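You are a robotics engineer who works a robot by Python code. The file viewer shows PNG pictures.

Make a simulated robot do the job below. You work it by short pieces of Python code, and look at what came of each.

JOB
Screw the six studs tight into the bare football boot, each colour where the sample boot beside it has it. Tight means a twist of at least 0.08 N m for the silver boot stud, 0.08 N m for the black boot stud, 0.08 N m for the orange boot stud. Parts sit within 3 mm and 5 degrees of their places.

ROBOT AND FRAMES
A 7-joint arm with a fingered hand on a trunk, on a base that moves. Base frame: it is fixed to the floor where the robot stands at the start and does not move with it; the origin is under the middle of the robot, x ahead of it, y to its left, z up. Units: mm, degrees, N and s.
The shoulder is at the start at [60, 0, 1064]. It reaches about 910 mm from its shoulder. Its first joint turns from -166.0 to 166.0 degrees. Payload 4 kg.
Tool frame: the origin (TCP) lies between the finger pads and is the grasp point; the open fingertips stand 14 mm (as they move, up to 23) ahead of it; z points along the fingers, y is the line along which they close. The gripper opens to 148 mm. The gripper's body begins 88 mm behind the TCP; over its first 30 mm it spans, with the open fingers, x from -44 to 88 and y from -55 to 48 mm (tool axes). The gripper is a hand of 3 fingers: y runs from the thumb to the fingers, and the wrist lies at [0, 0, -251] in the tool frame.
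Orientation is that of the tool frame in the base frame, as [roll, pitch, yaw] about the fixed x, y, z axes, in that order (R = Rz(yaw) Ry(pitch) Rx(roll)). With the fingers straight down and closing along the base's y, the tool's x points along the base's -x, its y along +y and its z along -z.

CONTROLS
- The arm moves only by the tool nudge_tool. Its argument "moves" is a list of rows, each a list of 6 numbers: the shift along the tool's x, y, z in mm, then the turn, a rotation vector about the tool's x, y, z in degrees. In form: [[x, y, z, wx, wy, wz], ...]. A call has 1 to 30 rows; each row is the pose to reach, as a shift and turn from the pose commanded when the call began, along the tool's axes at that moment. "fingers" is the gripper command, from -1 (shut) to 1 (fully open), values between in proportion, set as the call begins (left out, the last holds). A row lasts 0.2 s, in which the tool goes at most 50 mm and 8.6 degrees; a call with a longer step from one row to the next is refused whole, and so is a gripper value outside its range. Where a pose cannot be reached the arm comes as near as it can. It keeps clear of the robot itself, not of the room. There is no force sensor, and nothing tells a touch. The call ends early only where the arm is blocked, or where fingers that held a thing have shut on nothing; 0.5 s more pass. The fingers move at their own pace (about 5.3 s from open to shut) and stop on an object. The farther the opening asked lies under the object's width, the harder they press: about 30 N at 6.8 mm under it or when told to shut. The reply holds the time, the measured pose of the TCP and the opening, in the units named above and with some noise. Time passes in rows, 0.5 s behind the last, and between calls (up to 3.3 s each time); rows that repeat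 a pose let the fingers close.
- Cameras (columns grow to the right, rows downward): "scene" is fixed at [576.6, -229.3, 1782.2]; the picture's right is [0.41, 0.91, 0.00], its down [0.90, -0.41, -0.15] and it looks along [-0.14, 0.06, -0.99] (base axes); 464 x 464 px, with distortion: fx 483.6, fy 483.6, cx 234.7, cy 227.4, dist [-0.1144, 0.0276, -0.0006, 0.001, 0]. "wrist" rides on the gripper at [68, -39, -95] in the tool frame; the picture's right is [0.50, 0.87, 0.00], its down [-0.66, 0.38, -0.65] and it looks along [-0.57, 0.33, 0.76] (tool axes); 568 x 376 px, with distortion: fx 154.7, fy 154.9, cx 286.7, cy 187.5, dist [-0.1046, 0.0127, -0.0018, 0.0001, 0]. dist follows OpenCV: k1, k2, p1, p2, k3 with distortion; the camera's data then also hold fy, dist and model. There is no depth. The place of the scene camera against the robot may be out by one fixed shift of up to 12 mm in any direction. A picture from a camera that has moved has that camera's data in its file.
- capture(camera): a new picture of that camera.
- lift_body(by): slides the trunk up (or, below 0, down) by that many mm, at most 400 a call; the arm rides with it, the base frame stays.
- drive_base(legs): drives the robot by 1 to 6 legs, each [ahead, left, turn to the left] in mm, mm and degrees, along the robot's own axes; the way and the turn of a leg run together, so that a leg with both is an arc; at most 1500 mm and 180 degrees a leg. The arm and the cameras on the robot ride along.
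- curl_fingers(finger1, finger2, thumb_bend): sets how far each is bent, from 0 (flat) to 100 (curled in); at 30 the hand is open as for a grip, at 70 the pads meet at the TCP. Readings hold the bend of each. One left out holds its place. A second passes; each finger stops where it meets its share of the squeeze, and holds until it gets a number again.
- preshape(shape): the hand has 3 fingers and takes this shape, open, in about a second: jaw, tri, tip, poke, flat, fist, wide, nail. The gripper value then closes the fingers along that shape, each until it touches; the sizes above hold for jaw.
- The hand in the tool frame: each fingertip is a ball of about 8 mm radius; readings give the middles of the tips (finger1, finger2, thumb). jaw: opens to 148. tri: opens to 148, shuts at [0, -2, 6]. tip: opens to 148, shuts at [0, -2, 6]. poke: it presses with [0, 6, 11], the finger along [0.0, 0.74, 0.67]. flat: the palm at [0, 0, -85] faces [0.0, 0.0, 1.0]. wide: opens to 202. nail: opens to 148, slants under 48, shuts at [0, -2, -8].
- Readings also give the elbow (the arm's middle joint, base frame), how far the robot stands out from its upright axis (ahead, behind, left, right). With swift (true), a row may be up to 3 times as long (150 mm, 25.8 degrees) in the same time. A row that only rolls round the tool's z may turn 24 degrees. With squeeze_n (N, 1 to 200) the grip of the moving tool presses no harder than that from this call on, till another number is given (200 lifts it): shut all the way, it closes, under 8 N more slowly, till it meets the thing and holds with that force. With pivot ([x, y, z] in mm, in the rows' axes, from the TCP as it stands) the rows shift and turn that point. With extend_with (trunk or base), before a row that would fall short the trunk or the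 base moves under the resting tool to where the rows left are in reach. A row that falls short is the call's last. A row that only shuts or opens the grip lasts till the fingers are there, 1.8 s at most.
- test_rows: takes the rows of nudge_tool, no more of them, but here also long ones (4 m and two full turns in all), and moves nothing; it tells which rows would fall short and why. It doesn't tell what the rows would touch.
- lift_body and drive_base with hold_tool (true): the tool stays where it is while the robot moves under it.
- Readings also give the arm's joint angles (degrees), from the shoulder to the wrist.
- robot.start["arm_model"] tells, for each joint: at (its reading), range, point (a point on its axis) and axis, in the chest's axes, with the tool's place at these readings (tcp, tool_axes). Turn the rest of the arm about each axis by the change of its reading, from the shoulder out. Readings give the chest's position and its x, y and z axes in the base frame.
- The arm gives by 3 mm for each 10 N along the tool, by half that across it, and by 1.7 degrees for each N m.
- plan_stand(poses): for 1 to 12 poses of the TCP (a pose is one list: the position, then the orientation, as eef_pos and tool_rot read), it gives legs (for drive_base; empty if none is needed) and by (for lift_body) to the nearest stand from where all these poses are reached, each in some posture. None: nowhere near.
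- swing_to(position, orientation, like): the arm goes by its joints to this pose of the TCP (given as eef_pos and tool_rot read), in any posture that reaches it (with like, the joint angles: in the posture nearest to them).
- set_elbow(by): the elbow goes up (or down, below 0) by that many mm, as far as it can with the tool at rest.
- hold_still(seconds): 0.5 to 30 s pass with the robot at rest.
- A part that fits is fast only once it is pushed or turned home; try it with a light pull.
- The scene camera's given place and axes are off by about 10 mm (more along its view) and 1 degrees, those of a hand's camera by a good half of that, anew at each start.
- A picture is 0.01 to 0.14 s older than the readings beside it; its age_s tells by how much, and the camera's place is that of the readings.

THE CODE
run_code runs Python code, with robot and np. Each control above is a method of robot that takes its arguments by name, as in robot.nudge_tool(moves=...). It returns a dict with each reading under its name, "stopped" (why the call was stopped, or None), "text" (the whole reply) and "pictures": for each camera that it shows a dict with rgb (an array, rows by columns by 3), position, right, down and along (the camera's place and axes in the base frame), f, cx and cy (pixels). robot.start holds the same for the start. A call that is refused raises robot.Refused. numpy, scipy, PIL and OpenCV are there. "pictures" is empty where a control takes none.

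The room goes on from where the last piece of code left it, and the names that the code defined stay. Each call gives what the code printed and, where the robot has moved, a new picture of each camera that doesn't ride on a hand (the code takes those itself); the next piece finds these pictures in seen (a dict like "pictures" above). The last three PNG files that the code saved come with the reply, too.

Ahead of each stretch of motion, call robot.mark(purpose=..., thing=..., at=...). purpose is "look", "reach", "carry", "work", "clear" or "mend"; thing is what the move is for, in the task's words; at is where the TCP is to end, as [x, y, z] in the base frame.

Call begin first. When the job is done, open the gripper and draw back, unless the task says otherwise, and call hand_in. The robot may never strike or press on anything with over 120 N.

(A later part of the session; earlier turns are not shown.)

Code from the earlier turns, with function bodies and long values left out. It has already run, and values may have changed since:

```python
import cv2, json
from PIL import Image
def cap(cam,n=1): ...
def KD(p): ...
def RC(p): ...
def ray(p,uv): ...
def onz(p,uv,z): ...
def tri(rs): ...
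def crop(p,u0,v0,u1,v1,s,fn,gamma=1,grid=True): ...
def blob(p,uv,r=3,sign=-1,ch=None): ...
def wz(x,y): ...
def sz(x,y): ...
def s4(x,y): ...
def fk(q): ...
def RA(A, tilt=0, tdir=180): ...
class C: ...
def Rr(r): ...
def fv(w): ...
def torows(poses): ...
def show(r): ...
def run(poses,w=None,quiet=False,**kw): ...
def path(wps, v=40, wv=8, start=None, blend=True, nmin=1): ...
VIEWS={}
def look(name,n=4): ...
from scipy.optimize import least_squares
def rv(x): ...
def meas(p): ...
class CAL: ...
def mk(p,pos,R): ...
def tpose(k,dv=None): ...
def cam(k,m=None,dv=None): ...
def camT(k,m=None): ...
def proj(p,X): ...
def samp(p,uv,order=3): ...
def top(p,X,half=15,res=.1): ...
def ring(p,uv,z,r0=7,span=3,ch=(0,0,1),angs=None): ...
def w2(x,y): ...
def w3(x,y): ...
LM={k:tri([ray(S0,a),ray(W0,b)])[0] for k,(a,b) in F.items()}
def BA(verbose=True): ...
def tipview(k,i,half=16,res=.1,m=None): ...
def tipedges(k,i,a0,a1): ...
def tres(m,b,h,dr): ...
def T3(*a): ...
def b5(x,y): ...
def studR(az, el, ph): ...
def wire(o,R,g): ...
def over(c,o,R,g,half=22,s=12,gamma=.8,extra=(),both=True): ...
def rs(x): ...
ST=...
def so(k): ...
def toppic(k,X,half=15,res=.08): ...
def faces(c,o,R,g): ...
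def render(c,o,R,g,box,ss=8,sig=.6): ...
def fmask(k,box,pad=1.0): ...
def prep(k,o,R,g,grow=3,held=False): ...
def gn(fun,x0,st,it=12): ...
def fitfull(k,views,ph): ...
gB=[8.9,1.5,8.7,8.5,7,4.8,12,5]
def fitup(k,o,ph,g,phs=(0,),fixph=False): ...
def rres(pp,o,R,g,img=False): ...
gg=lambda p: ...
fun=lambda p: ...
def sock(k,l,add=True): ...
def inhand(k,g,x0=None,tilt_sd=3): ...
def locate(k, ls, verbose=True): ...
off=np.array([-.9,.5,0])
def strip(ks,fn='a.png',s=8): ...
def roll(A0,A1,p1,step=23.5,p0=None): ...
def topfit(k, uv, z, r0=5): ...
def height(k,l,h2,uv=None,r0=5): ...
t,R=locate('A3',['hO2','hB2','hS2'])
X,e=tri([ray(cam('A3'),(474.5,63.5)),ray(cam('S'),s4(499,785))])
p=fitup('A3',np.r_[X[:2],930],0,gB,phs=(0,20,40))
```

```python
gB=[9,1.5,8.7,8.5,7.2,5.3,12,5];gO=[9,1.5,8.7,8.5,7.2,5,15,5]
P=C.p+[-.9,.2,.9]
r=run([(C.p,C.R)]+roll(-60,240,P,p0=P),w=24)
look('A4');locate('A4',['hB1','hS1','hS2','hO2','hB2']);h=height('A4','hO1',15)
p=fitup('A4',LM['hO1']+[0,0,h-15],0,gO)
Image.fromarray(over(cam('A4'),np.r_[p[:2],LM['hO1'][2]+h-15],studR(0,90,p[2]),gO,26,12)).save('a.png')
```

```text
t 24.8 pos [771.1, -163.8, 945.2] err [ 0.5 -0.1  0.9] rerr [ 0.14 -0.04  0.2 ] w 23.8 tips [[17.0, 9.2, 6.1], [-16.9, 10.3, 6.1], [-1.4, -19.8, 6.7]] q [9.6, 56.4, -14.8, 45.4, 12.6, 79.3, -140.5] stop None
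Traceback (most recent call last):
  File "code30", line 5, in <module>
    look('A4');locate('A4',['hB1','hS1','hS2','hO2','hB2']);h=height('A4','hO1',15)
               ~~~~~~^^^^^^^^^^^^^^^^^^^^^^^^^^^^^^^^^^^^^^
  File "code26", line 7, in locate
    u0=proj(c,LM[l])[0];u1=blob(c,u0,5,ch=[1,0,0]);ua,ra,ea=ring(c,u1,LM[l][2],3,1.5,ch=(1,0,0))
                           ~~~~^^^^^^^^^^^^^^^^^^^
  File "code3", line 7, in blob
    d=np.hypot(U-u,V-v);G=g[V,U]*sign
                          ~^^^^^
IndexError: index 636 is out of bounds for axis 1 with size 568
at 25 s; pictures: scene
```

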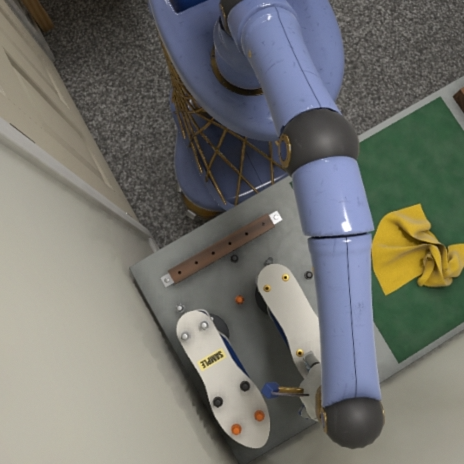

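```python
FREE=['hS1','hS2','hB1','hB2','hO2']
def locate(k,ls=None,verbose=True):
    CAL.v.pop(k,None);c=cam(k);ds=[]
    for l in (FREE if ls is None else ls):
        u0=proj(c,LM[l])[0]
        if not(12<u0[0]<540 and 10<u0[1]<330) or (LM[l]-c['position'])@c['along']<20: continue
        try:
            u1=blob(c,u0,5,ch=[1,0,0]);r0=2.8 if l[0]=='h' else 3.35;ua,ra,ea=ring(c,u1,LM[l][2],r0+.1,1.5,ch=(1,0,0))
        except Exception: continue
        if np.linalg.norm(ua-u0)<3.5 and abs(ra-r0)<.4 and ea<.3: ds.append((l,ua))
    x=np.zeros(6);m=0
    if ds:
        f=least_squares(lambda x:np.r_[np.concatenate([(proj(cam(k,dv=x),LM[l])[0]-u)/.25 for l,u in ds]),x[:3]/.5,x[3:]/.05],np.zeros(6));x=f.x;m=np.abs(f.fun[:-6]).max()
    CAL.v[k]=x;t,R=tpose(k)
    if verbose: print(k,'used',[d[0] for d in ds],'tool',t.round(2),'corr',x[:3].round(2),'vs cmd',(t-VIEWS[k]['cp']).round(2),'res',round(m,1))
    return t,R
locate('A4');h=height('A4','hO1',15)
p=fitup('A4',LM['hO1']+[0,0,h-15],0,gO)
Image.fromarray(over(cam('A4'),np.r_[p[:2],LM['hO1'][2]+h-15],studR(0,90,p[2]),gO,26,12)).save('a.png')
```

```text
A4 used ['hB1', 'hO2'] tool [ 769.41 -162.93  945.22] corr [-1.09  0.65  0.01] vs cmd [-1.23  0.78  0.88] res 1.8
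A4 top px [286.77 186.99] r 5.06 top over sole 16.97 side miss 0.07
A4 fit [ 770.67 -161.72   24.85] 7.94 [0.06 0.07 1.52] tool [ 769.41 -162.93  945.22]
at 25 s; pictures: a.png
```

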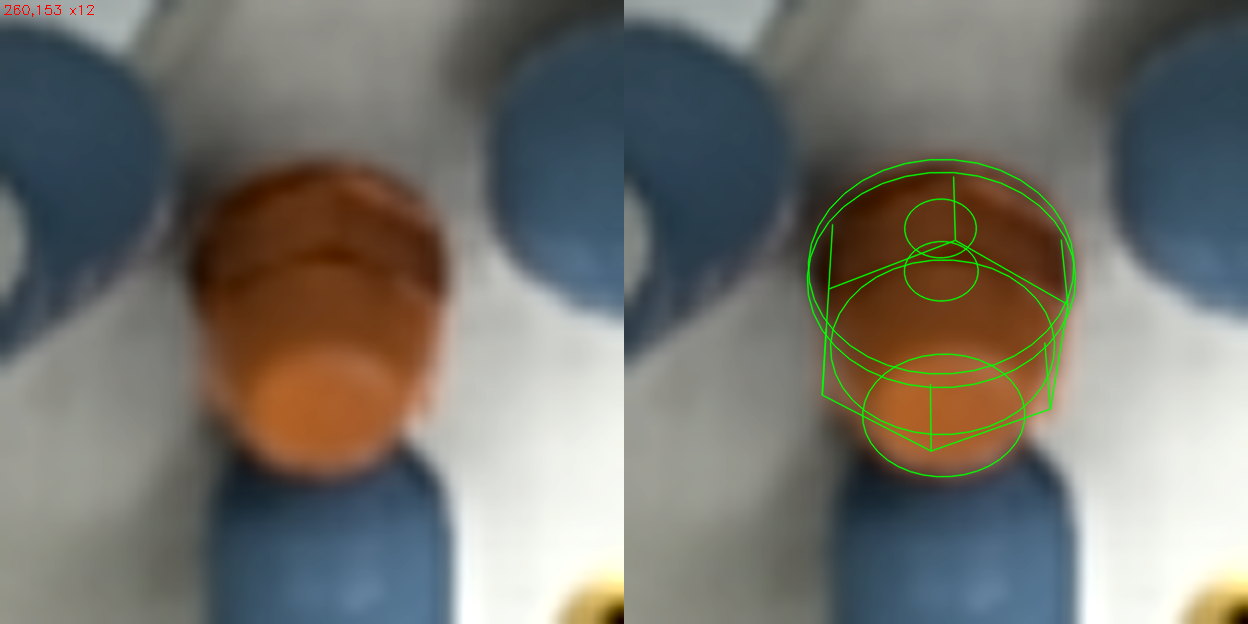

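```python
P=C.p+[.7,.8,-.4]
r=run(roll(240,264,P,step=24),quiet=True)
r=run([(C.p,C.R)],w=0,squeeze_n=15)
look('A5');locate('A5');height('A5','hO1',15)
r=run(roll(264,-60,C.p+[-.6,-.3,-.4]))
look('A6');locate('A6');height('A6','hO1',15)
strip(['A3','A5','A6'])
```

```text
t 26.8 pos [769.6, -160.9, 943.8] err [-1.7  2.  -0.1] rerr [ 0.08 -0.06 -0.2 ] w 16.3 tips [[11.2, 5.7, 5.3], [-11.5, 8.6, 5.4], [-0.2, -15.2, 4.6]] q [11.3, 56.3, -10.2, 45.3, 8.7, 79.1, -162.4] stop None
A5 used ['hS1', 'hS2', 'hB1'] tool [ 769.54 -161.75  944.43] corr [-0.55  0.11  0.18] vs cmd [-1.8   1.17  0.49] res 0.6
A5 top px [286.12 186.38] r 4.94 top over sole 16.98 side miss 0.04
t 30.1 pos [769.5, -161.4, 943.6] err [-1.2  1.8  0.1] rerr [ 0.3 -0.  -0.2] w 16.7 tips [[11.2, 5.7, 5.3], [-11.5, 8.1, 5.7], [-0.2, -15.2, 4.6]] q [-3.6, 64.8, -56.7, 45.4, 49.5, 87.0, 147.0] stop None
A6 used ['hS1', 'hO2'] tool [ 768.89 -162.09  943.91] corr [-1.01  0.3   0.57] vs cmd [-1.85  1.12  0.38] res 1.8
A6 top px [285.26 185.58] r 4.91 top over sole 15.98 side miss 0.15
at 30 s; pictures: scene, a.png
```

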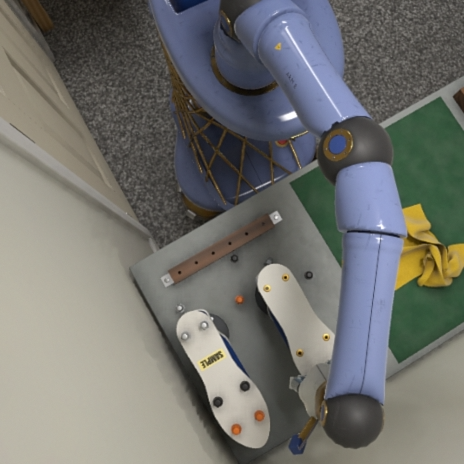

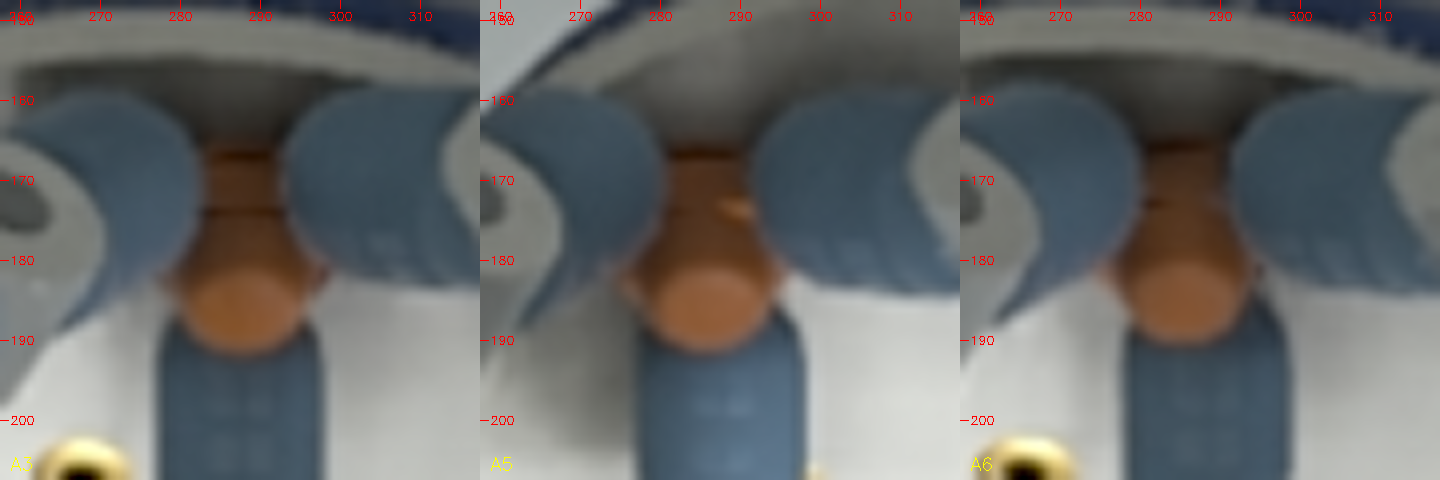

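```python
r=run([(C.p,C.R)],w=26)
look('A7');locate('A7');h=height('A7','hO1',15);p=fitup('A7',LM['hO1']+[0,0,h-15],0,gO)
P=C.p+[1.1,.3,.5]
r=run(roll(-60,240,P,p0=P))
look('A8');locate('A8');h=height('A8','hO1',15);p=fitup('A8',LM['hO1']+[0,0,h-15],0,gO)
strip(['A6','A7','A8'])
```

```text
t 31.6 pos [769.6, -161.3, 943.6] err [-1.1  1.9  0.1] rerr [0.2 0.  0.1] w 27.9 tips [[16.3, 8.8, 4.6], [-15.7, 10.1, 5.3], [0.1, -19.5, 4.5]] q [-3.7, 64.8, -56.7, 45.5, 49.5, 86.9, 146.9] stop None
A7 used ['hO2'] tool [ 768.93 -161.77  944.08] corr [-0.64  0.34  0.62] vs cmd [-1.81  1.44  0.54] res 0.9
A7 top px [285.38 185.66] r 4.87 top over sole 16.56 side miss 0.05
A7 fit [ 769.86 -161.59    9.64] 6.32 [0.07 0.08 1.6 ] tool [ 768.93 -161.77  944.08]
t 34.6 pos [770.5, -162.6, 944.6] err [-1.3  0.3  0.6] rerr [-0.01  0.22  0.1 ] w 25.8 tips [[17.0, 10.3, 4.2], [-14.4, 13.0, 5.1], [0.1, -19.5, 4.5]] q [9.2, 57.0, -15.6, 44.7, 13.0, 79.7, -140.2] stop None
A8 used ['hB1', 'hO2'] tool [ 770.64 -162.08  944.57] corr [0.07 0.45 0.19] vs cmd [-1.2   0.83  0.54] res 0.3
A8 top px [287.9  185.42] r 4.92 top over sole 16.16 side miss 0.12
A8 fit [ 770.15 -161.36   14.52] 9.48 [0.08 0.09 1.99] tool [ 770.64 -162.08  944.57]
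at 35 s; pictures: scene, a.png
```

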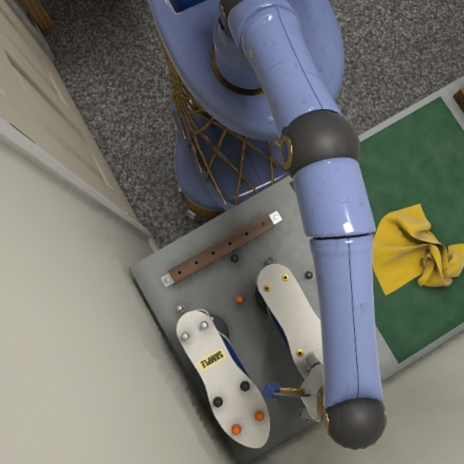

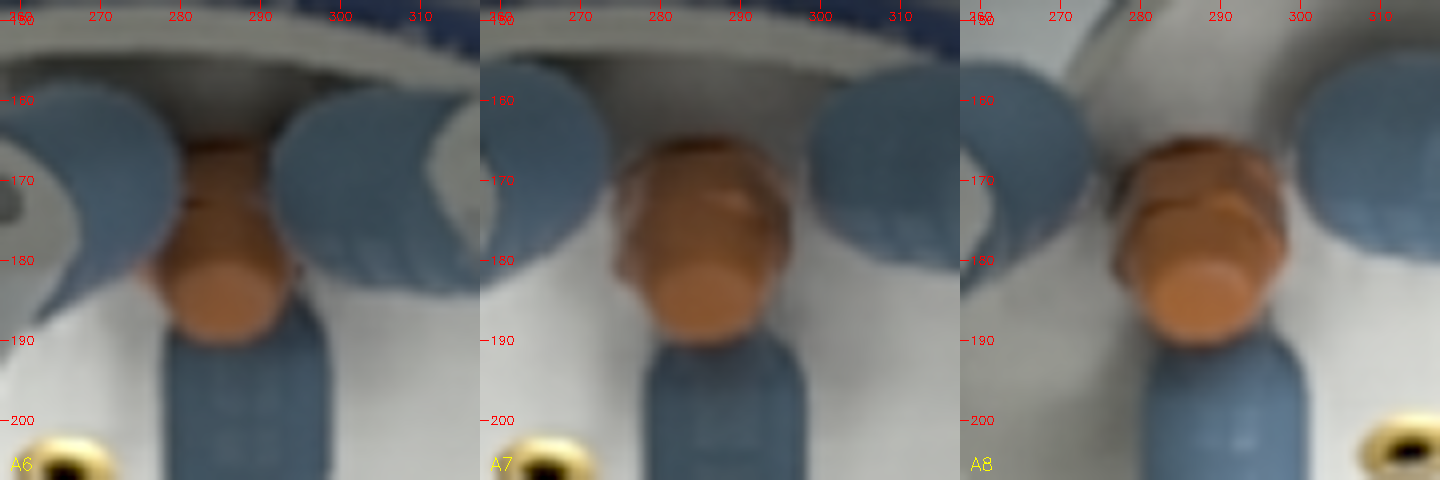

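```python
P=C.p+[-.4,.3,1.3]
r=run(roll(240,255,P,step=24),quiet=True)
r=run([(C.p,C.R)],w=0,squeeze_n=15)
look('A9');locate('A9');height('A9','hO1',15)
r=run(roll(255,-60,C.p+[0,0,-.4]))
look('A10');locate('A10');height('A10','hO1',15)
strip(['A8','A9','A10'])
```

```text
t 36.5 pos [770.4, -162.7, 946.1] err [-1.  -0.1  0.8] rerr [-0.21  0.07  0.  ] w 15.8 tips [[11.1, 7.6, 4.9], [-12.7, 6.9, 5.1], [-0.1, -15.0, 4.7]] q [10.1, 56.3, -12.7, 45.6, 10.5, 79.0, -154.2] stop None
A9 used ['hS1', 'hS2', 'hB1'] tool [ 769.94 -161.26  945.15] corr [-0.66  0.63 -0.53] vs cmd [-1.5   1.35 -0.19] res 1.2
A9 top px [286.03 184.52] r 4.97 top over sole 16.19 side miss 0.3
t 40.3 pos [771.1, -161.6, 945.7] err [-0.3  1.   0.8] rerr [-0.1  0.3 -0. ] w 14.6 tips [[11.1, 7.6, 4.9], [-11.5, 8.4, 4.9], [0.2, -14.2, 5.6]] q [-3.9, 65.5, -58.3, 44.8, 50.6, 87.6, 147.0] stop None
A10 used ['hS1', 'hB2', 'hO2'] tool [ 769.95 -161.54  944.72] corr [-0.91 -0.18 -0.48] vs cmd [-1.49  1.07 -0.22] res 1.0
A10 top px [286.56 184.22] r 4.99 top over sole 15.2 side miss 0.07
at 40 s; pictures: scene, a.png
```

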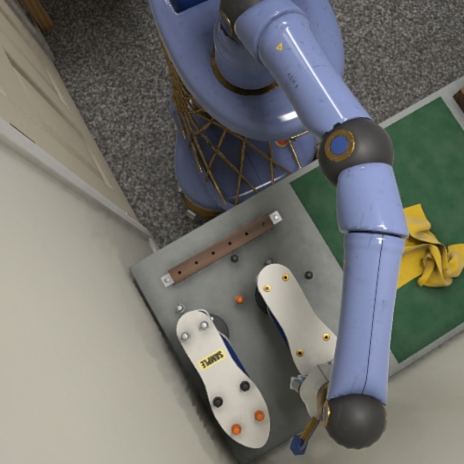

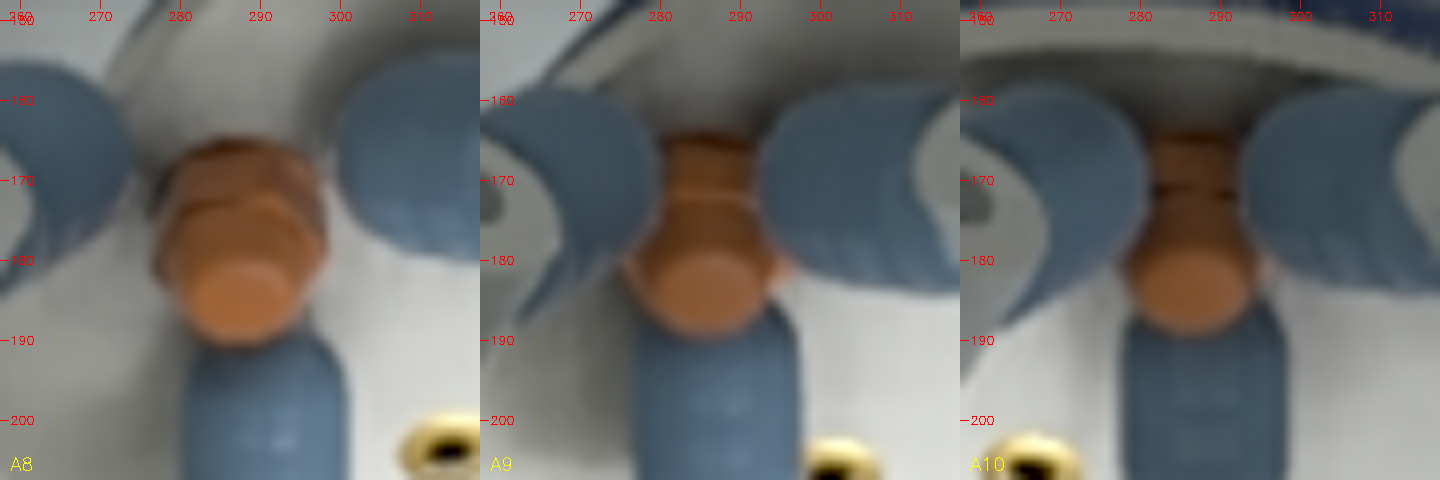

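```python
r=run([(C.p,C.R)],w=26)
look('A11')
P=C.p+[.5,0,.9]
r=run(roll(-60,240,P,p0=P))
look('A12');locate('A12');h=height('A12','hO1',15);p=fitup('A12',LM['hO1']+[0,0,h-15],0,gO)
r=run([(C.p+[0,0,-.7],C.R)]*2,w=0,squeeze_n=10)
r=run(roll(240,75,C.p+[0,0,-.3]))
look('A13');locate('A13');height('A13','hO1',15)
strip(['A11','A12','A13'])
```

```text
t 41.8 pos [770.8, -163.8, 946.5] err [-0.6 -1.2  1.6] rerr [-0.2  0.3 -0. ] w 24.8 tips [[17.5, 10.3, 5.6], [-17.8, 11.0, 6.6], [0.1, -20.8, 6.2]] q [-3.9, 65.4, -58.3, 44.7, 50.5, 87.7, 147.1] stop None
t 45.0 pos [773.4, -161.8, 948.0] err [1.5 0.8 2.2] rerr [-0.05  0.09 -0.  ] w 25.3 tips [[17.6, 9.5, 6.4], [-17.8, 11.0, 6.6], [0.1, -20.8, 6.2]] q [9.9, 57.2, -13.9, 43.7, 11.7, 80.3, -139.5] stop None
A12 used ['hB1', 'hO2'] tool [ 771.8  -161.79  946.95] corr [-1.27 -0.49 -0.43] vs cmd [-0.14  0.83  1.11] res 0.7
A12 top px [288.59 181.91] r 4.98 top over sole 15.47 side miss 0.17
A12 fit [ 770.59 -161.45   -6.47] 9.14 [0.08 0.1  1.89] tool [ 771.8  -161.79  946.95]
t 46.3 pos [773.5, -161.5, 947.8] err [1.6 1.1 2.7] rerr [-0.01  0.22 -0.2 ] w 14.0 tips [[12.7, 6.7, 5.8], [-12.2, 7.4, 5.5], [0.4, -13.3, 5.4]] q [9.9, 57.2, -14.0, 43.8, 11.8, 80.2, -139.4] stop None
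t 48.5 pos [771.1, -163.3, 946.6] err [-0.8 -0.7  1.8] rerr [0.14 0.28 0.1 ] w 13.5 tips [[14.5, 3.6, 5.7], [-9.8, 8.9, 5.7], [0.4, -13.3, 5.4]] q [1.0, 60.8, -40.3, 44.0, 34.7, 83.8, 16.9] stop None
A13 used ['hS1', 'hS2', 'hB2'] tool [ 770.06 -161.99  947.43] corr [-1.12  1.22  0.73] vs cmd [-1.88  0.62  2.59] res 1.2
A13 top px [287.87 180.52] r 5.95 top over sole 13.83 side miss 0.97
at 48 s; pictures: scene, a.png
```

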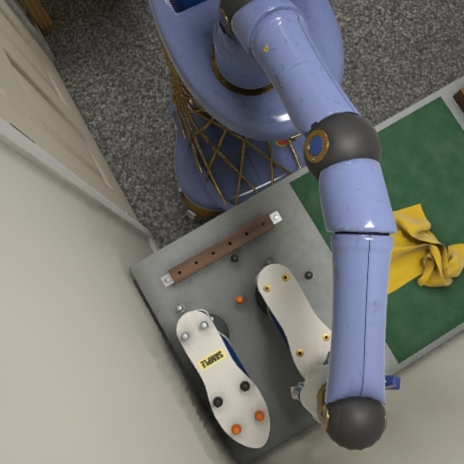

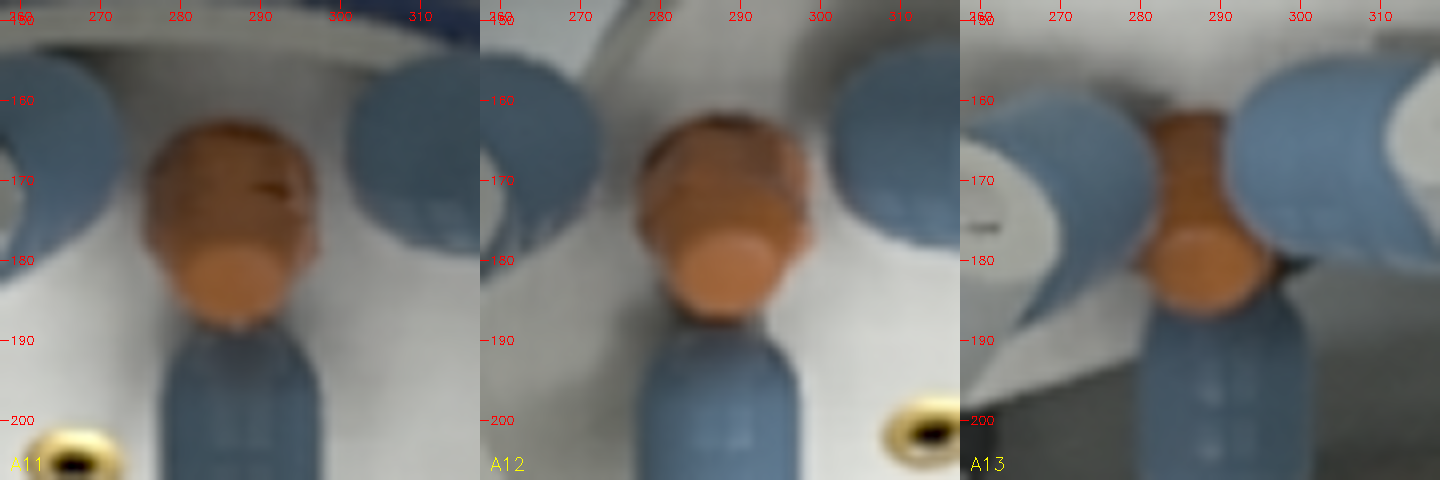

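```python
r=run([(C.p,C.R)],w=22)
look('A14',8);locate('A14');h=height('A14','hO1',15);p=fitup('A14',LM['hO1']+[0,0,h-15],0,gO,phs=(0,20,40))
def spring(ka,kb,show=False):
    # turn of the tool between two pictures from one place (far background only)
    a,b=VIEWS[ka],VIEWS[kb];ga,gb=[np.clip(v['rgb'].mean(2),0,255) for v in(a,b)]
    def nm(g):
        g=cv2.GaussianBlur(np.log(g+8),(0,0),.8);g=g-cv2.GaussianBlur(g,(0,0),5);return np.clip(128+g*260,0,255).astype(np.uint8)
    ga,gb=nm(ga),nm(gb);m=np.full(ga.shape,255,np.uint8);m[135:,110:475]=0;m[:8]=m[-8:]=0;m[:,:8]=m[:,-8:]=0
    p0=cv2.goodFeaturesToTrack(ga,400,.02,6,mask=m);p1,st,er=cv2.calcOpticalFlowPyrLK(ga,gb,p0,None,winSize=(13,13),maxLevel=1,criteria=(3,50,1e-4))
    ok=st[:,0]>0;p0,p1=p0[ok,0].astype(float),p1[ok,0].astype(float);c=camT(ka);t,R=tpose(ka)
    D=np.array([ray(c,u)[1] for u in p0]);dz=(D@R.T)[:,2];hh=cam(ka)['position'][2]
    o=cam(ka)['position'];Q=o+(D@R.T)*((930-hh)/np.minimum(dz,-1e-3))[:,None]
    near=(Q[:,0]>545)&(Q[:,0]<840)&(Q[:,1]>-360)&(Q[:,1]<-88)
    dist=np.clip((780-hh)/np.minimum(dz,-1e-3),0,900);X=c['position']+D*dist[:,None];X,p1=X[~near],p1[~near]
    f=least_squares(lambda x:np.r_[(proj(c,(X-x[3:])@rv(x[:3]))-p1).ravel(),x[3:]*.05],np.zeros(6),loss='cauchy',f_scale=.05)
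    sd=np.sqrt(np.diag(np.linalg.inv(f.jac.T@f.jac)))*np.median(abs(f.fun))*1.5
    print('spring',ka,kb,'n',len(X),'rot',f.x[:3].round(3),'shift',f.x[3:].round(2),'sd',sd[2].round(3),'twist Nm',round(f.x[2]/1.7,3))
spring('A10','A11');spring('A6','A7');spring('A13','A14')
crop(VIEWS['A14'],0,0,568,376,2,'w.png')
Image.fromarray(over(cam('A14'),np.r_[p[:2],LM['hO1'][2]+h-15],studR(0,90,p[2]),gO,26,12)).save('a.png')
```

```text
t 50.0 pos [772.2, -162.3, 945.3] err [0.3 0.3 0.5] rerr [0.07 0.21 0.1 ] w 22.0 tips [[16.4, 8.4, 5.5], [-16.1, 10.3, 6.5], [-0.4, -17.5, 5.8]] q [1.0, 60.8, -40.3, 44.1, 34.6, 83.7, 16.9] stop None
A14 used ['hS1', 'hS2', 'hB2', 'hO2'] tool [ 770.17 -161.94  946.4 ] corr [-1.8   0.64  0.05] vs cmd [-1.77  0.68  1.56] res 1.4
A14 top px [286.84 182.08] r 5.27 top over sole 14.54 side miss 0.26
   [ 770.03 -162.54  -22.72] 6.21
   [ 770.04 -162.54   31.03] 6.21
   [ 770.04 -162.54   35.92] 6.2
A14 fit [ 770.04 -162.54   35.92] 6.2 [0.07 0.07 3.08] tool [ 770.17 -161.94  946.4 ]
spring A10 A11 n 67 rot [-0.014 -0.093  0.157] shift [ 2.18 -0.34  0.04] sd 0.087 twist Nm 0.092
spring A6 A7 n 66 rot [0.022 0.028 0.529] shift [ 9.25  0.22 -0.06] sd 0.121 twist Nm 0.311
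spring A13 A14 n 92 rot [-0.009  0.022 -0.018] shift [0.55 0.51 0.66] sd 0.034 twist Nm -0.011
at 50 s; pictures: scene, w.png, a.png
```

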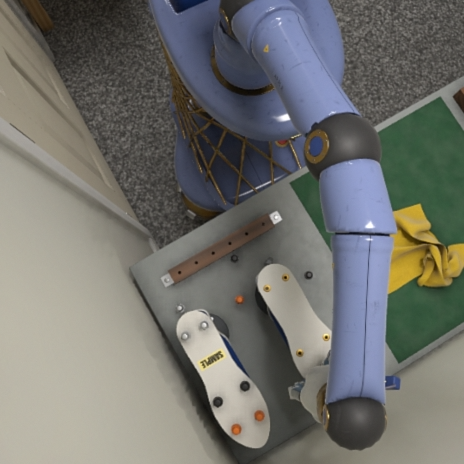

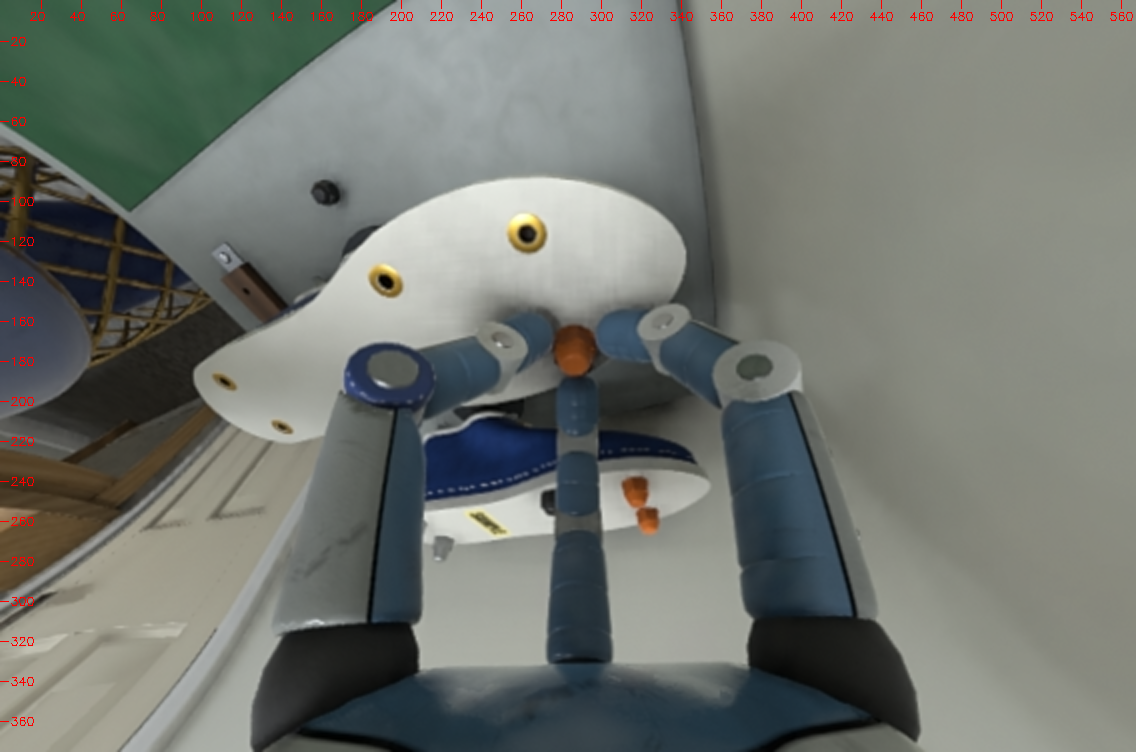

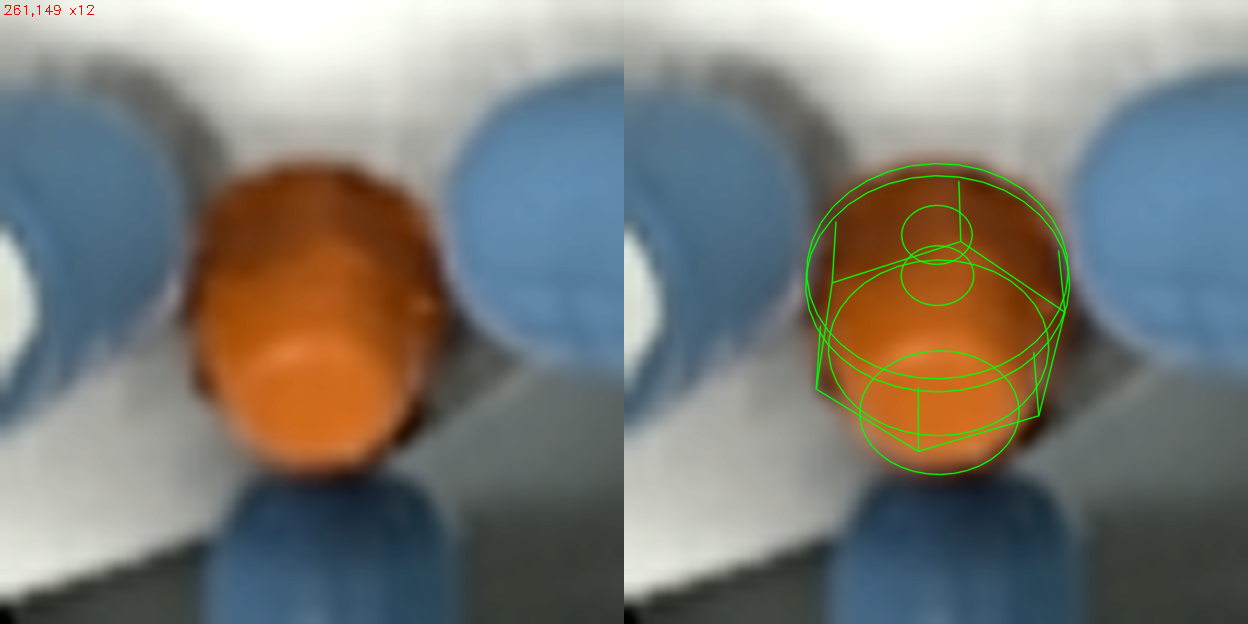

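```python
r=run(roll(75,96,C.p+[0,.2,-1.3]),quiet=True)
r=run([(C.p,C.R)],w=0,squeeze_n=22)
look('A15');locate('A15')
def lag(r):
    T=np.array(r['fingertips']);a=(np.degrees(np.arctan2(T[:,1],T[:,0]))-[30,150,-90]+180)%360-180
    print('  lag',a.round(1),'mean',a.mean().round(1),'r',np.hypot(T[:,0],T[:,1]).round(1));return a.mean()
lag(r)
r=run(roll(96,56,C.p,step=14));lag(r)
look('A16');locate('A16')
strip(['A14','A15','A16'])
```

```text
t 52.0 pos [770.5, -163.6, 943.8] err [-1.4 -1.2  0.3] rerr [-0.1   0.26 -0.  ] w 15.8 tips [[11.7, 8.5, 4.6], [-11.1, 6.5, 4.7], [0.1, -13.5, 5.0]] q [1.9, 59.9, -36.7, 44.7, 31.3, 82.5, -3.0] stop None
A15 used ['hS1', 'hO2'] tool [ 769.67 -163.07  945.23] corr [-1.5   0.93  1.06] vs cmd [-2.27 -0.66  1.69] res 1.1
  lag [ 6.  -0.4  0.4] mean 2.0 r [14.5 12.9 13.5]
t 53.1 pos [770.3, -161.8, 948.9] err [-1.6  0.6  5.4] rerr [-0.27 -0.13 -0.  ] w 15.0 tips [[12.2, 2.0, 3.0], [-6.7, 8.2, 4.0], [-0.1, -9.4, 1.7]] q [-0.3, 61.2, -43.8, 44.7, 37.3, 83.9, 34.9] stop None
  lag [-20.7 -20.7  -0.6] mean -14.0 r [12.4 10.6  9.4]
A16 used ['hS2', 'hB2', 'hO2'] tool [ 769.51 -162.52  949.13] corr [-0.88  0.02  0.03] vs cmd [-2.43 -0.11  5.59] res 1.2
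at 53 s; pictures: scene, a.png
```

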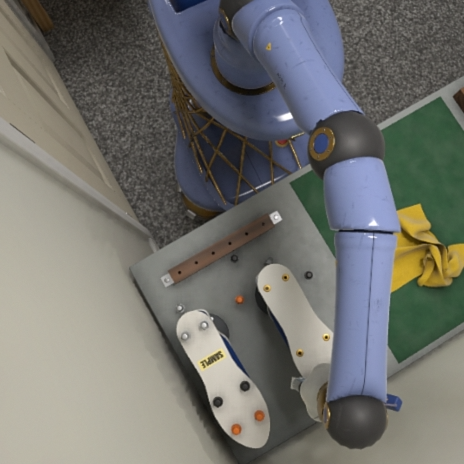

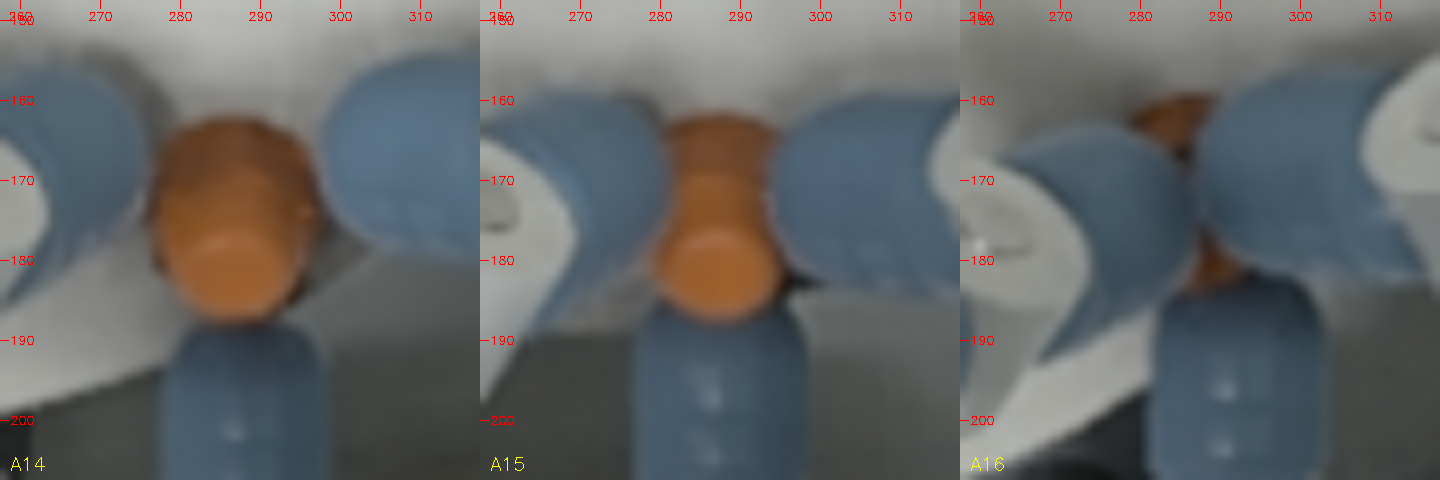

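```python
look('A16b',8)
robot.mark(purpose='clear',thing='orange boot stud',at=[771,-162,946])
r=run([(C.p+[0,0,3.5],C.R)]*2,w=28)
look('A17',8);locate('A17');h=height('A17','hO1',15);p=fitup('A17',LM['hO1']+[0,0,h-15],0,gO,phs=(0,20,40))
spring('A16b','A17')
def tv(k,X,half=13,res=.06):
    im=top(cam(k),X,half,res);g=im[...,0]*.6+im[...,1]*.4;n=len(g);yy,xx=np.mgrid[:n,:n];mm=np.hypot(xx-n/2,yy-n/2)*res<9
    lo,hi=np.percentile(g[mm],[0,99]);im=np.clip((im-lo*.5)/(hi*1.25-lo*.5),0,1)**.8*255;im=im.astype(np.uint8).copy()
    for a in range(0,360,10):
        u=np.array([np.cos(np.radians(a)),-np.sin(np.radians(a))]);cv2.line(im,tuple((n/2+u*10.5/res).astype(int).tolist()),tuple((n/2+u*(11.8 if a%30==0 else 11)/res).astype(int).tolist()),(0,255,0),1)
    cv2.putText(im,k,(3,14),0,.5,(255,255,0),1);return im
Image.fromarray(np.hstack([tv(k,LM['hO1']+[0,0,8.5]) for k in['A12','A14','A17']])).save('a.png')
```

```text
t 54.0 pos [772.2, -160.8, 946.6] err [ 0.3  1.6 -0.4] rerr [-0.31  0.18  0.1 ] w 28.1 tips [[19.4, 12.7, 5.0], [-21.3, 10.6, 5.5], [0.3, -23.1, 6.2]] q [-0.3, 61.2, -43.7, 44.8, 37.3, 84.0, 35.0] stop None
A17 used ['hB1', 'hB2'] tool [ 770.29 -161.4   947.94] corr [-1.52  0.34  0.82] vs cmd [-1.65  1.01  0.9 ] res 1.3
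A17 top px [287.4  181.28] r 4.94 top over sole 14.44 side miss 0.59
   [ 770.49 -162.49  -23.72] 7.75
   [ 770.48 -162.51   36.52] 7.78
   [ 770.48 -162.51   36.56] 7.76
A17 fit [ 770.49 -162.49  -23.72] 7.75 [0.07 0.08 1.59] tool [ 770.29 -161.4   947.94]
spring A16b A17 n 91 rot [ 0.148 -0.17   0.035] shift [ 0.65 -0.34  1.12] sd 0.056 twist Nm 0.021
at 54 s; pictures: scene, a.png
```

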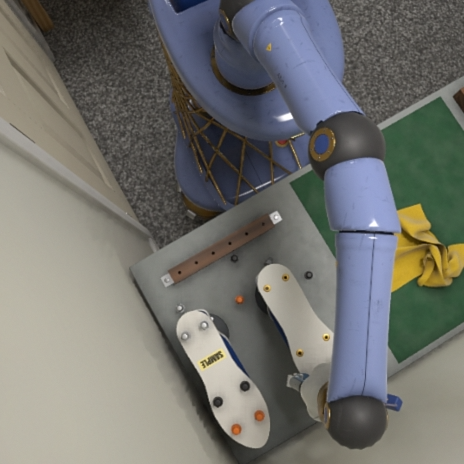

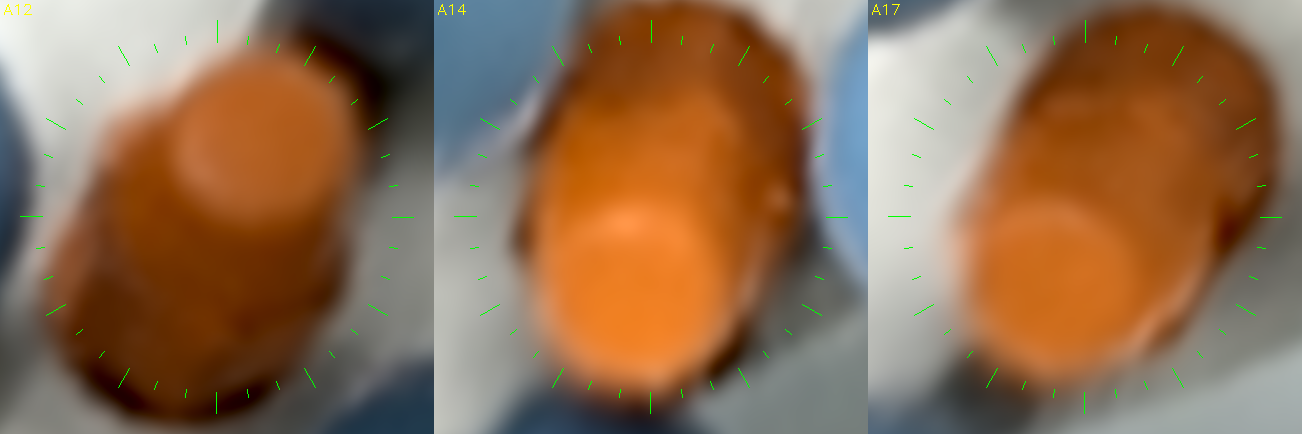

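```python
robot.mark(purpose='work',thing='orange boot stud',at=[770,-162,945])
P=C.p.copy();P[2]=944.0;P[1]-=.3
r=run([(P,C.R)],quiet=True)
r=run([(C.p,C.R)],w=0,squeeze_n=20)
P=P+[0,0,-4]
r=run([(P,C.R)]+roll(56,-40,P,step=16,p0=P));lag(r)
look('A18',8);locate('A18')
robot.mark(purpose='clear',thing='orange boot stud',at=[770,-162,947])
r=run([(C.p+[0,0,6],C.R)]*2,w=28)
look('A19',8);locate('A19');h=height('A19','hO1',15);p=fitup('A19',LM['hO1']+[0,0,h-15],0,gO,phs=(0,20,40))
strip(['A18','A19'],'b.png',s=10)
Image.fromarray(np.hstack([tv(k,LM['hO1']+[0,0,8.5]) for k in['A14','A17','A19']])).save('a.png')
```

```text
t 56.8 pos [770.2, -162.3, 944.0] err [-1.7  0.4  0. ] rerr [-0.31  0.18  0.1 ] w 14.4 tips [[11.8, 6.7, 4.7], [-12.3, 6.9, 5.4], [0.2, -14.3, 4.4]] q [-0.2, 61.6, -43.5, 44.6, 37.3, 83.8, 35.0] stop None
t 58.7 pos [773.3, -164.6, 943.8] err [ 1.4 -1.9  3.8] rerr [-0.02 -0.22  0.5 ] w 13.9 tips [[10.3, -4.3, 2.4], [-3.1, 13.7, 2.9], [0.8, -11.8, 4.2]] q [-3.2, 65.0, -56.0, 44.6, 48.9, 86.6, 127.0] stop None
  lag [-52.7 -47.2   3.9] mean -32.0 r [11.2 14.  11.8]
A18 used ['hB1'] tool [ 773.18 -163.33  943.83] corr [-0.26  0.81  0.6 ] vs cmd [ 1.24 -0.62  3.83] res 0.9
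t 59.6 pos [770.3, -161.8, 946.5] err [-1.6  0.9  0.5] rerr [ 0. -0.  0.] w 23.2 tips [[14.8, -1.9, 3.3], [-8.2, 16.0, 3.8], [0.5, -17.8, 4.6]] q [-3.5, 64.6, -56.1, 45.1, 48.7, 86.8, 127.4] stop None
A19 used ['hB1', 'hO2'] tool [ 770.16 -162.16  946.3 ] corr [ 0.49  0.46 -0.64] vs cmd [-1.78  0.56  0.3 ] res 1.1
A19 top px [286.06 182.66] r 4.71 top over sole 14.3 side miss 0.14
   [ 770.03 -161.83   15.47] 6.55
   [ 770.05 -161.78   17.12] 6.53
   [ 770.01 -161.8    20.1 ] 6.53
A19 fit [ 770.01 -161.8    20.1 ] 6.53 [0.1  0.1  5.57] tool [ 770.16 -162.16  946.3 ]
at 60 s; pictures: scene, b.png, a.png
```

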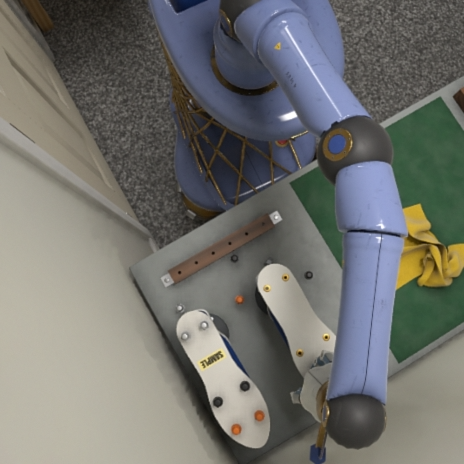

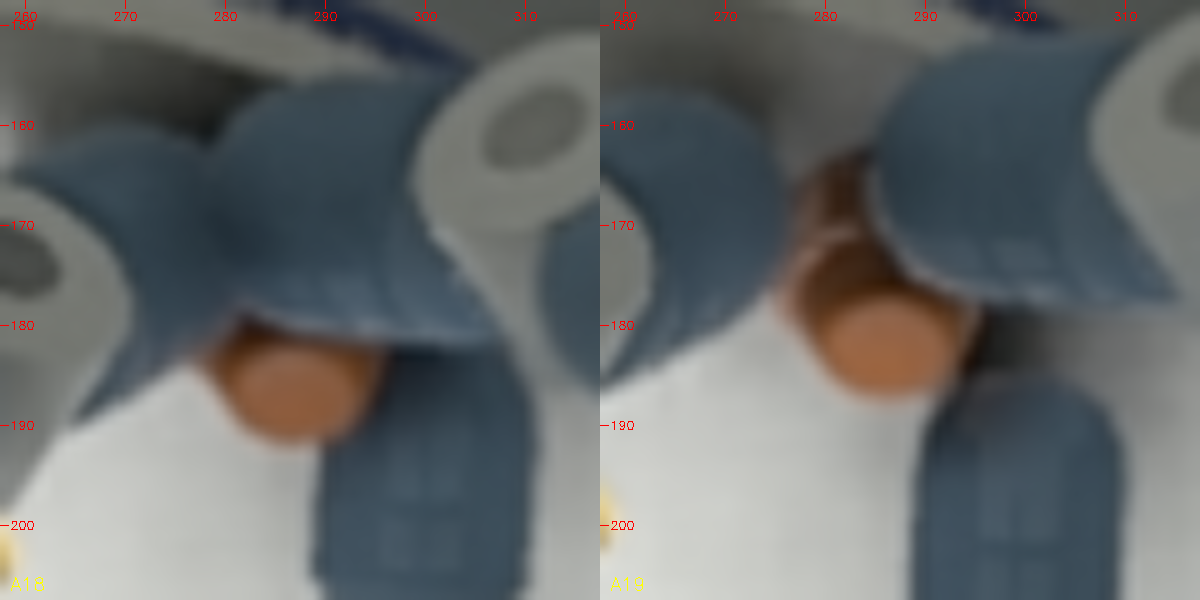

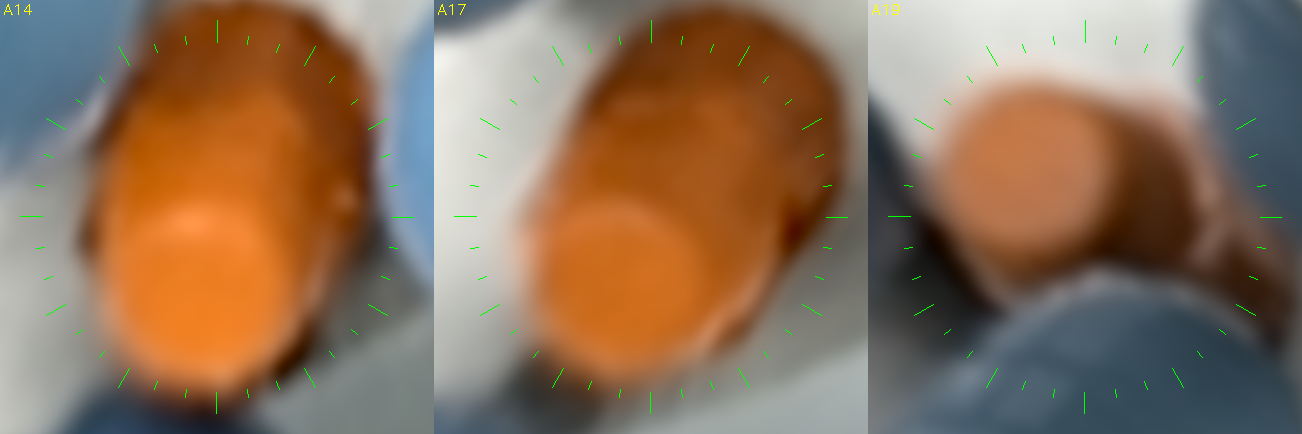

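```python
robot.mark(purpose='clear',thing='orange boot stud',at=[771,-162,965])
r=run(path([(C.p+[0,0,19],C.R)],v=10));lag(r)
look('A20',8);locate('A20');h=height('A20','hO1',15);p=fitup('A20',LM['hO1'],0,gO,phs=(0,20,40))
Image.fromarray(np.hstack([tv(k,LM['hO1']+[0,0,8.5]) for k in['A14','A17','A20']])).save('a.png')
ZT=779.7
ST['o2'][:3]=[585.8,-225.2,18];ST['b1'][:3]=[505.8,-197.6,38];ST['o2'][3]=gO;ST['b1'][3]=ST['b2'][3]=gB
gO[6]=14.4
def so(k): x,y,ph,g=ST[k];return np.array([x,y,784.4]),studR(0,90,ph),g
ims=[]
for k,v in[('b2','A14'),('b2','A17'),('b1','W3'),('o2','W3'),('b1','W7'),('o2','W9')]:
    p=fitup(v,so(k)[0],0,ST[k][3],phs=(0,20,40));ims.append(over(cam(v),np.r_[p[:2],784.4],studR(0,90,p[2]),ST[k][3],15,12))
Image.fromarray(np.vstack([np.hstack(ims[i:i+2]) for i in(0,2,4)])).save('b.png')
```

```text
t 60.4 pos [771.3, -162.2, 964.5] err [-0.6  0.5 -0.5] rerr [ 0.03 -0.09 -0.  ] w 28.2 tips [[20.7, 10.9, 6.7], [-19.8, 10.6, 6.2], [0.4, -22.2, 5.7]] q [-2.5, 63.8, -56.1, 42.2, 48.1, 89.4, 128.6] stop None
  lag [-2.2  1.8  1. ] mean 0.2 r [23.4 22.5 22.2]
A20 used ['hB1', 'hO2'] tool [ 770.75 -161.67  965.44] corr [-0.82  0.81  0.69] vs cmd [-1.19  1.05  0.44] res 1.7
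A20 top px [286.56 168.75] r 4.74 top over sole 14.68 side miss 0.32
   [ 769.96 -161.8    23.45] 6.41
   [ 769.98 -161.8    23.74] 6.38
   [ 769.98 -161.8    24.61] 6.4
A20 fit [ 769.98 -161.8    23.74] 6.38 [0.06 0.05 1.39] tool [ 770.75 -161.67  965.44]
   [ 6.0293e+02 -7.5560e+01 -2.0000e-01] 5.99
   [ 6.0284e+02 -7.5530e+01  4.5000e-01] 6.01
   [602.86 -75.55  58.43] 6.04
A14 fit [ 6.0293e+02 -7.5560e+01 -2.0000e-01] 5.99 [0.17 0.08 2.58] tool [ 770.17 -161.94  946.4 ]
   [603.11 -75.32   1.33] 3.85
   [603.07 -75.33   1.99] 3.84
   [603.04 -75.31  60.72] 3.85
A17 fit [603.07 -75.33   1.99] 3.84 [0.17 0.07 1.89] tool [ 770.29 -161.4   947.94]
   [ 506.12 -197.56  -22.06] 4.06
   [ 506.1  -197.54   37.8 ] 4.07
   [ 506.12 -197.55   37.84] 4.05
W3 fit [ 506.12 -197.55   37.84] 4.05 [0.05 0.04 0.9 ] tool [480.59 -84.7  886.41]
   [ 587.61 -224.64   15.69] 5.63
   [ 587.57 -224.66   15.63] 5.62
   [ 587.61 -224.63   75.91] 5.65
W3 fit [ 587.57 -224.66   15.63] 5.62 [0.05 0.04 1.32] tool [480.59 -84.7  886.41]
   [ 5.0642e+02 -1.9741e+02  3.7000e-01] 9.18
   [ 507.03 -197.35   38.3 ] 7.68
   [ 507.04 -197.35   39.03] 7.69
W7 fit [ 507.03 -197.35   38.3 ] 7.68 [0.24 0.13 1.99] tool [ 431.39 -257.08  797.45]
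   [ 586.33 -224.22   -5.18] 4.95
   [ 586.34 -224.34   19.72] 4.7
   [ 586.34 -224.32   29.31] 4.73
W9 fit [ 586.34 -224.34   19.72] 4.7 [0.1  0.08 2.32] tool [ 770.58 -160.7   973.35]
at 60 s; pictures: scene, a.png, b.png
```

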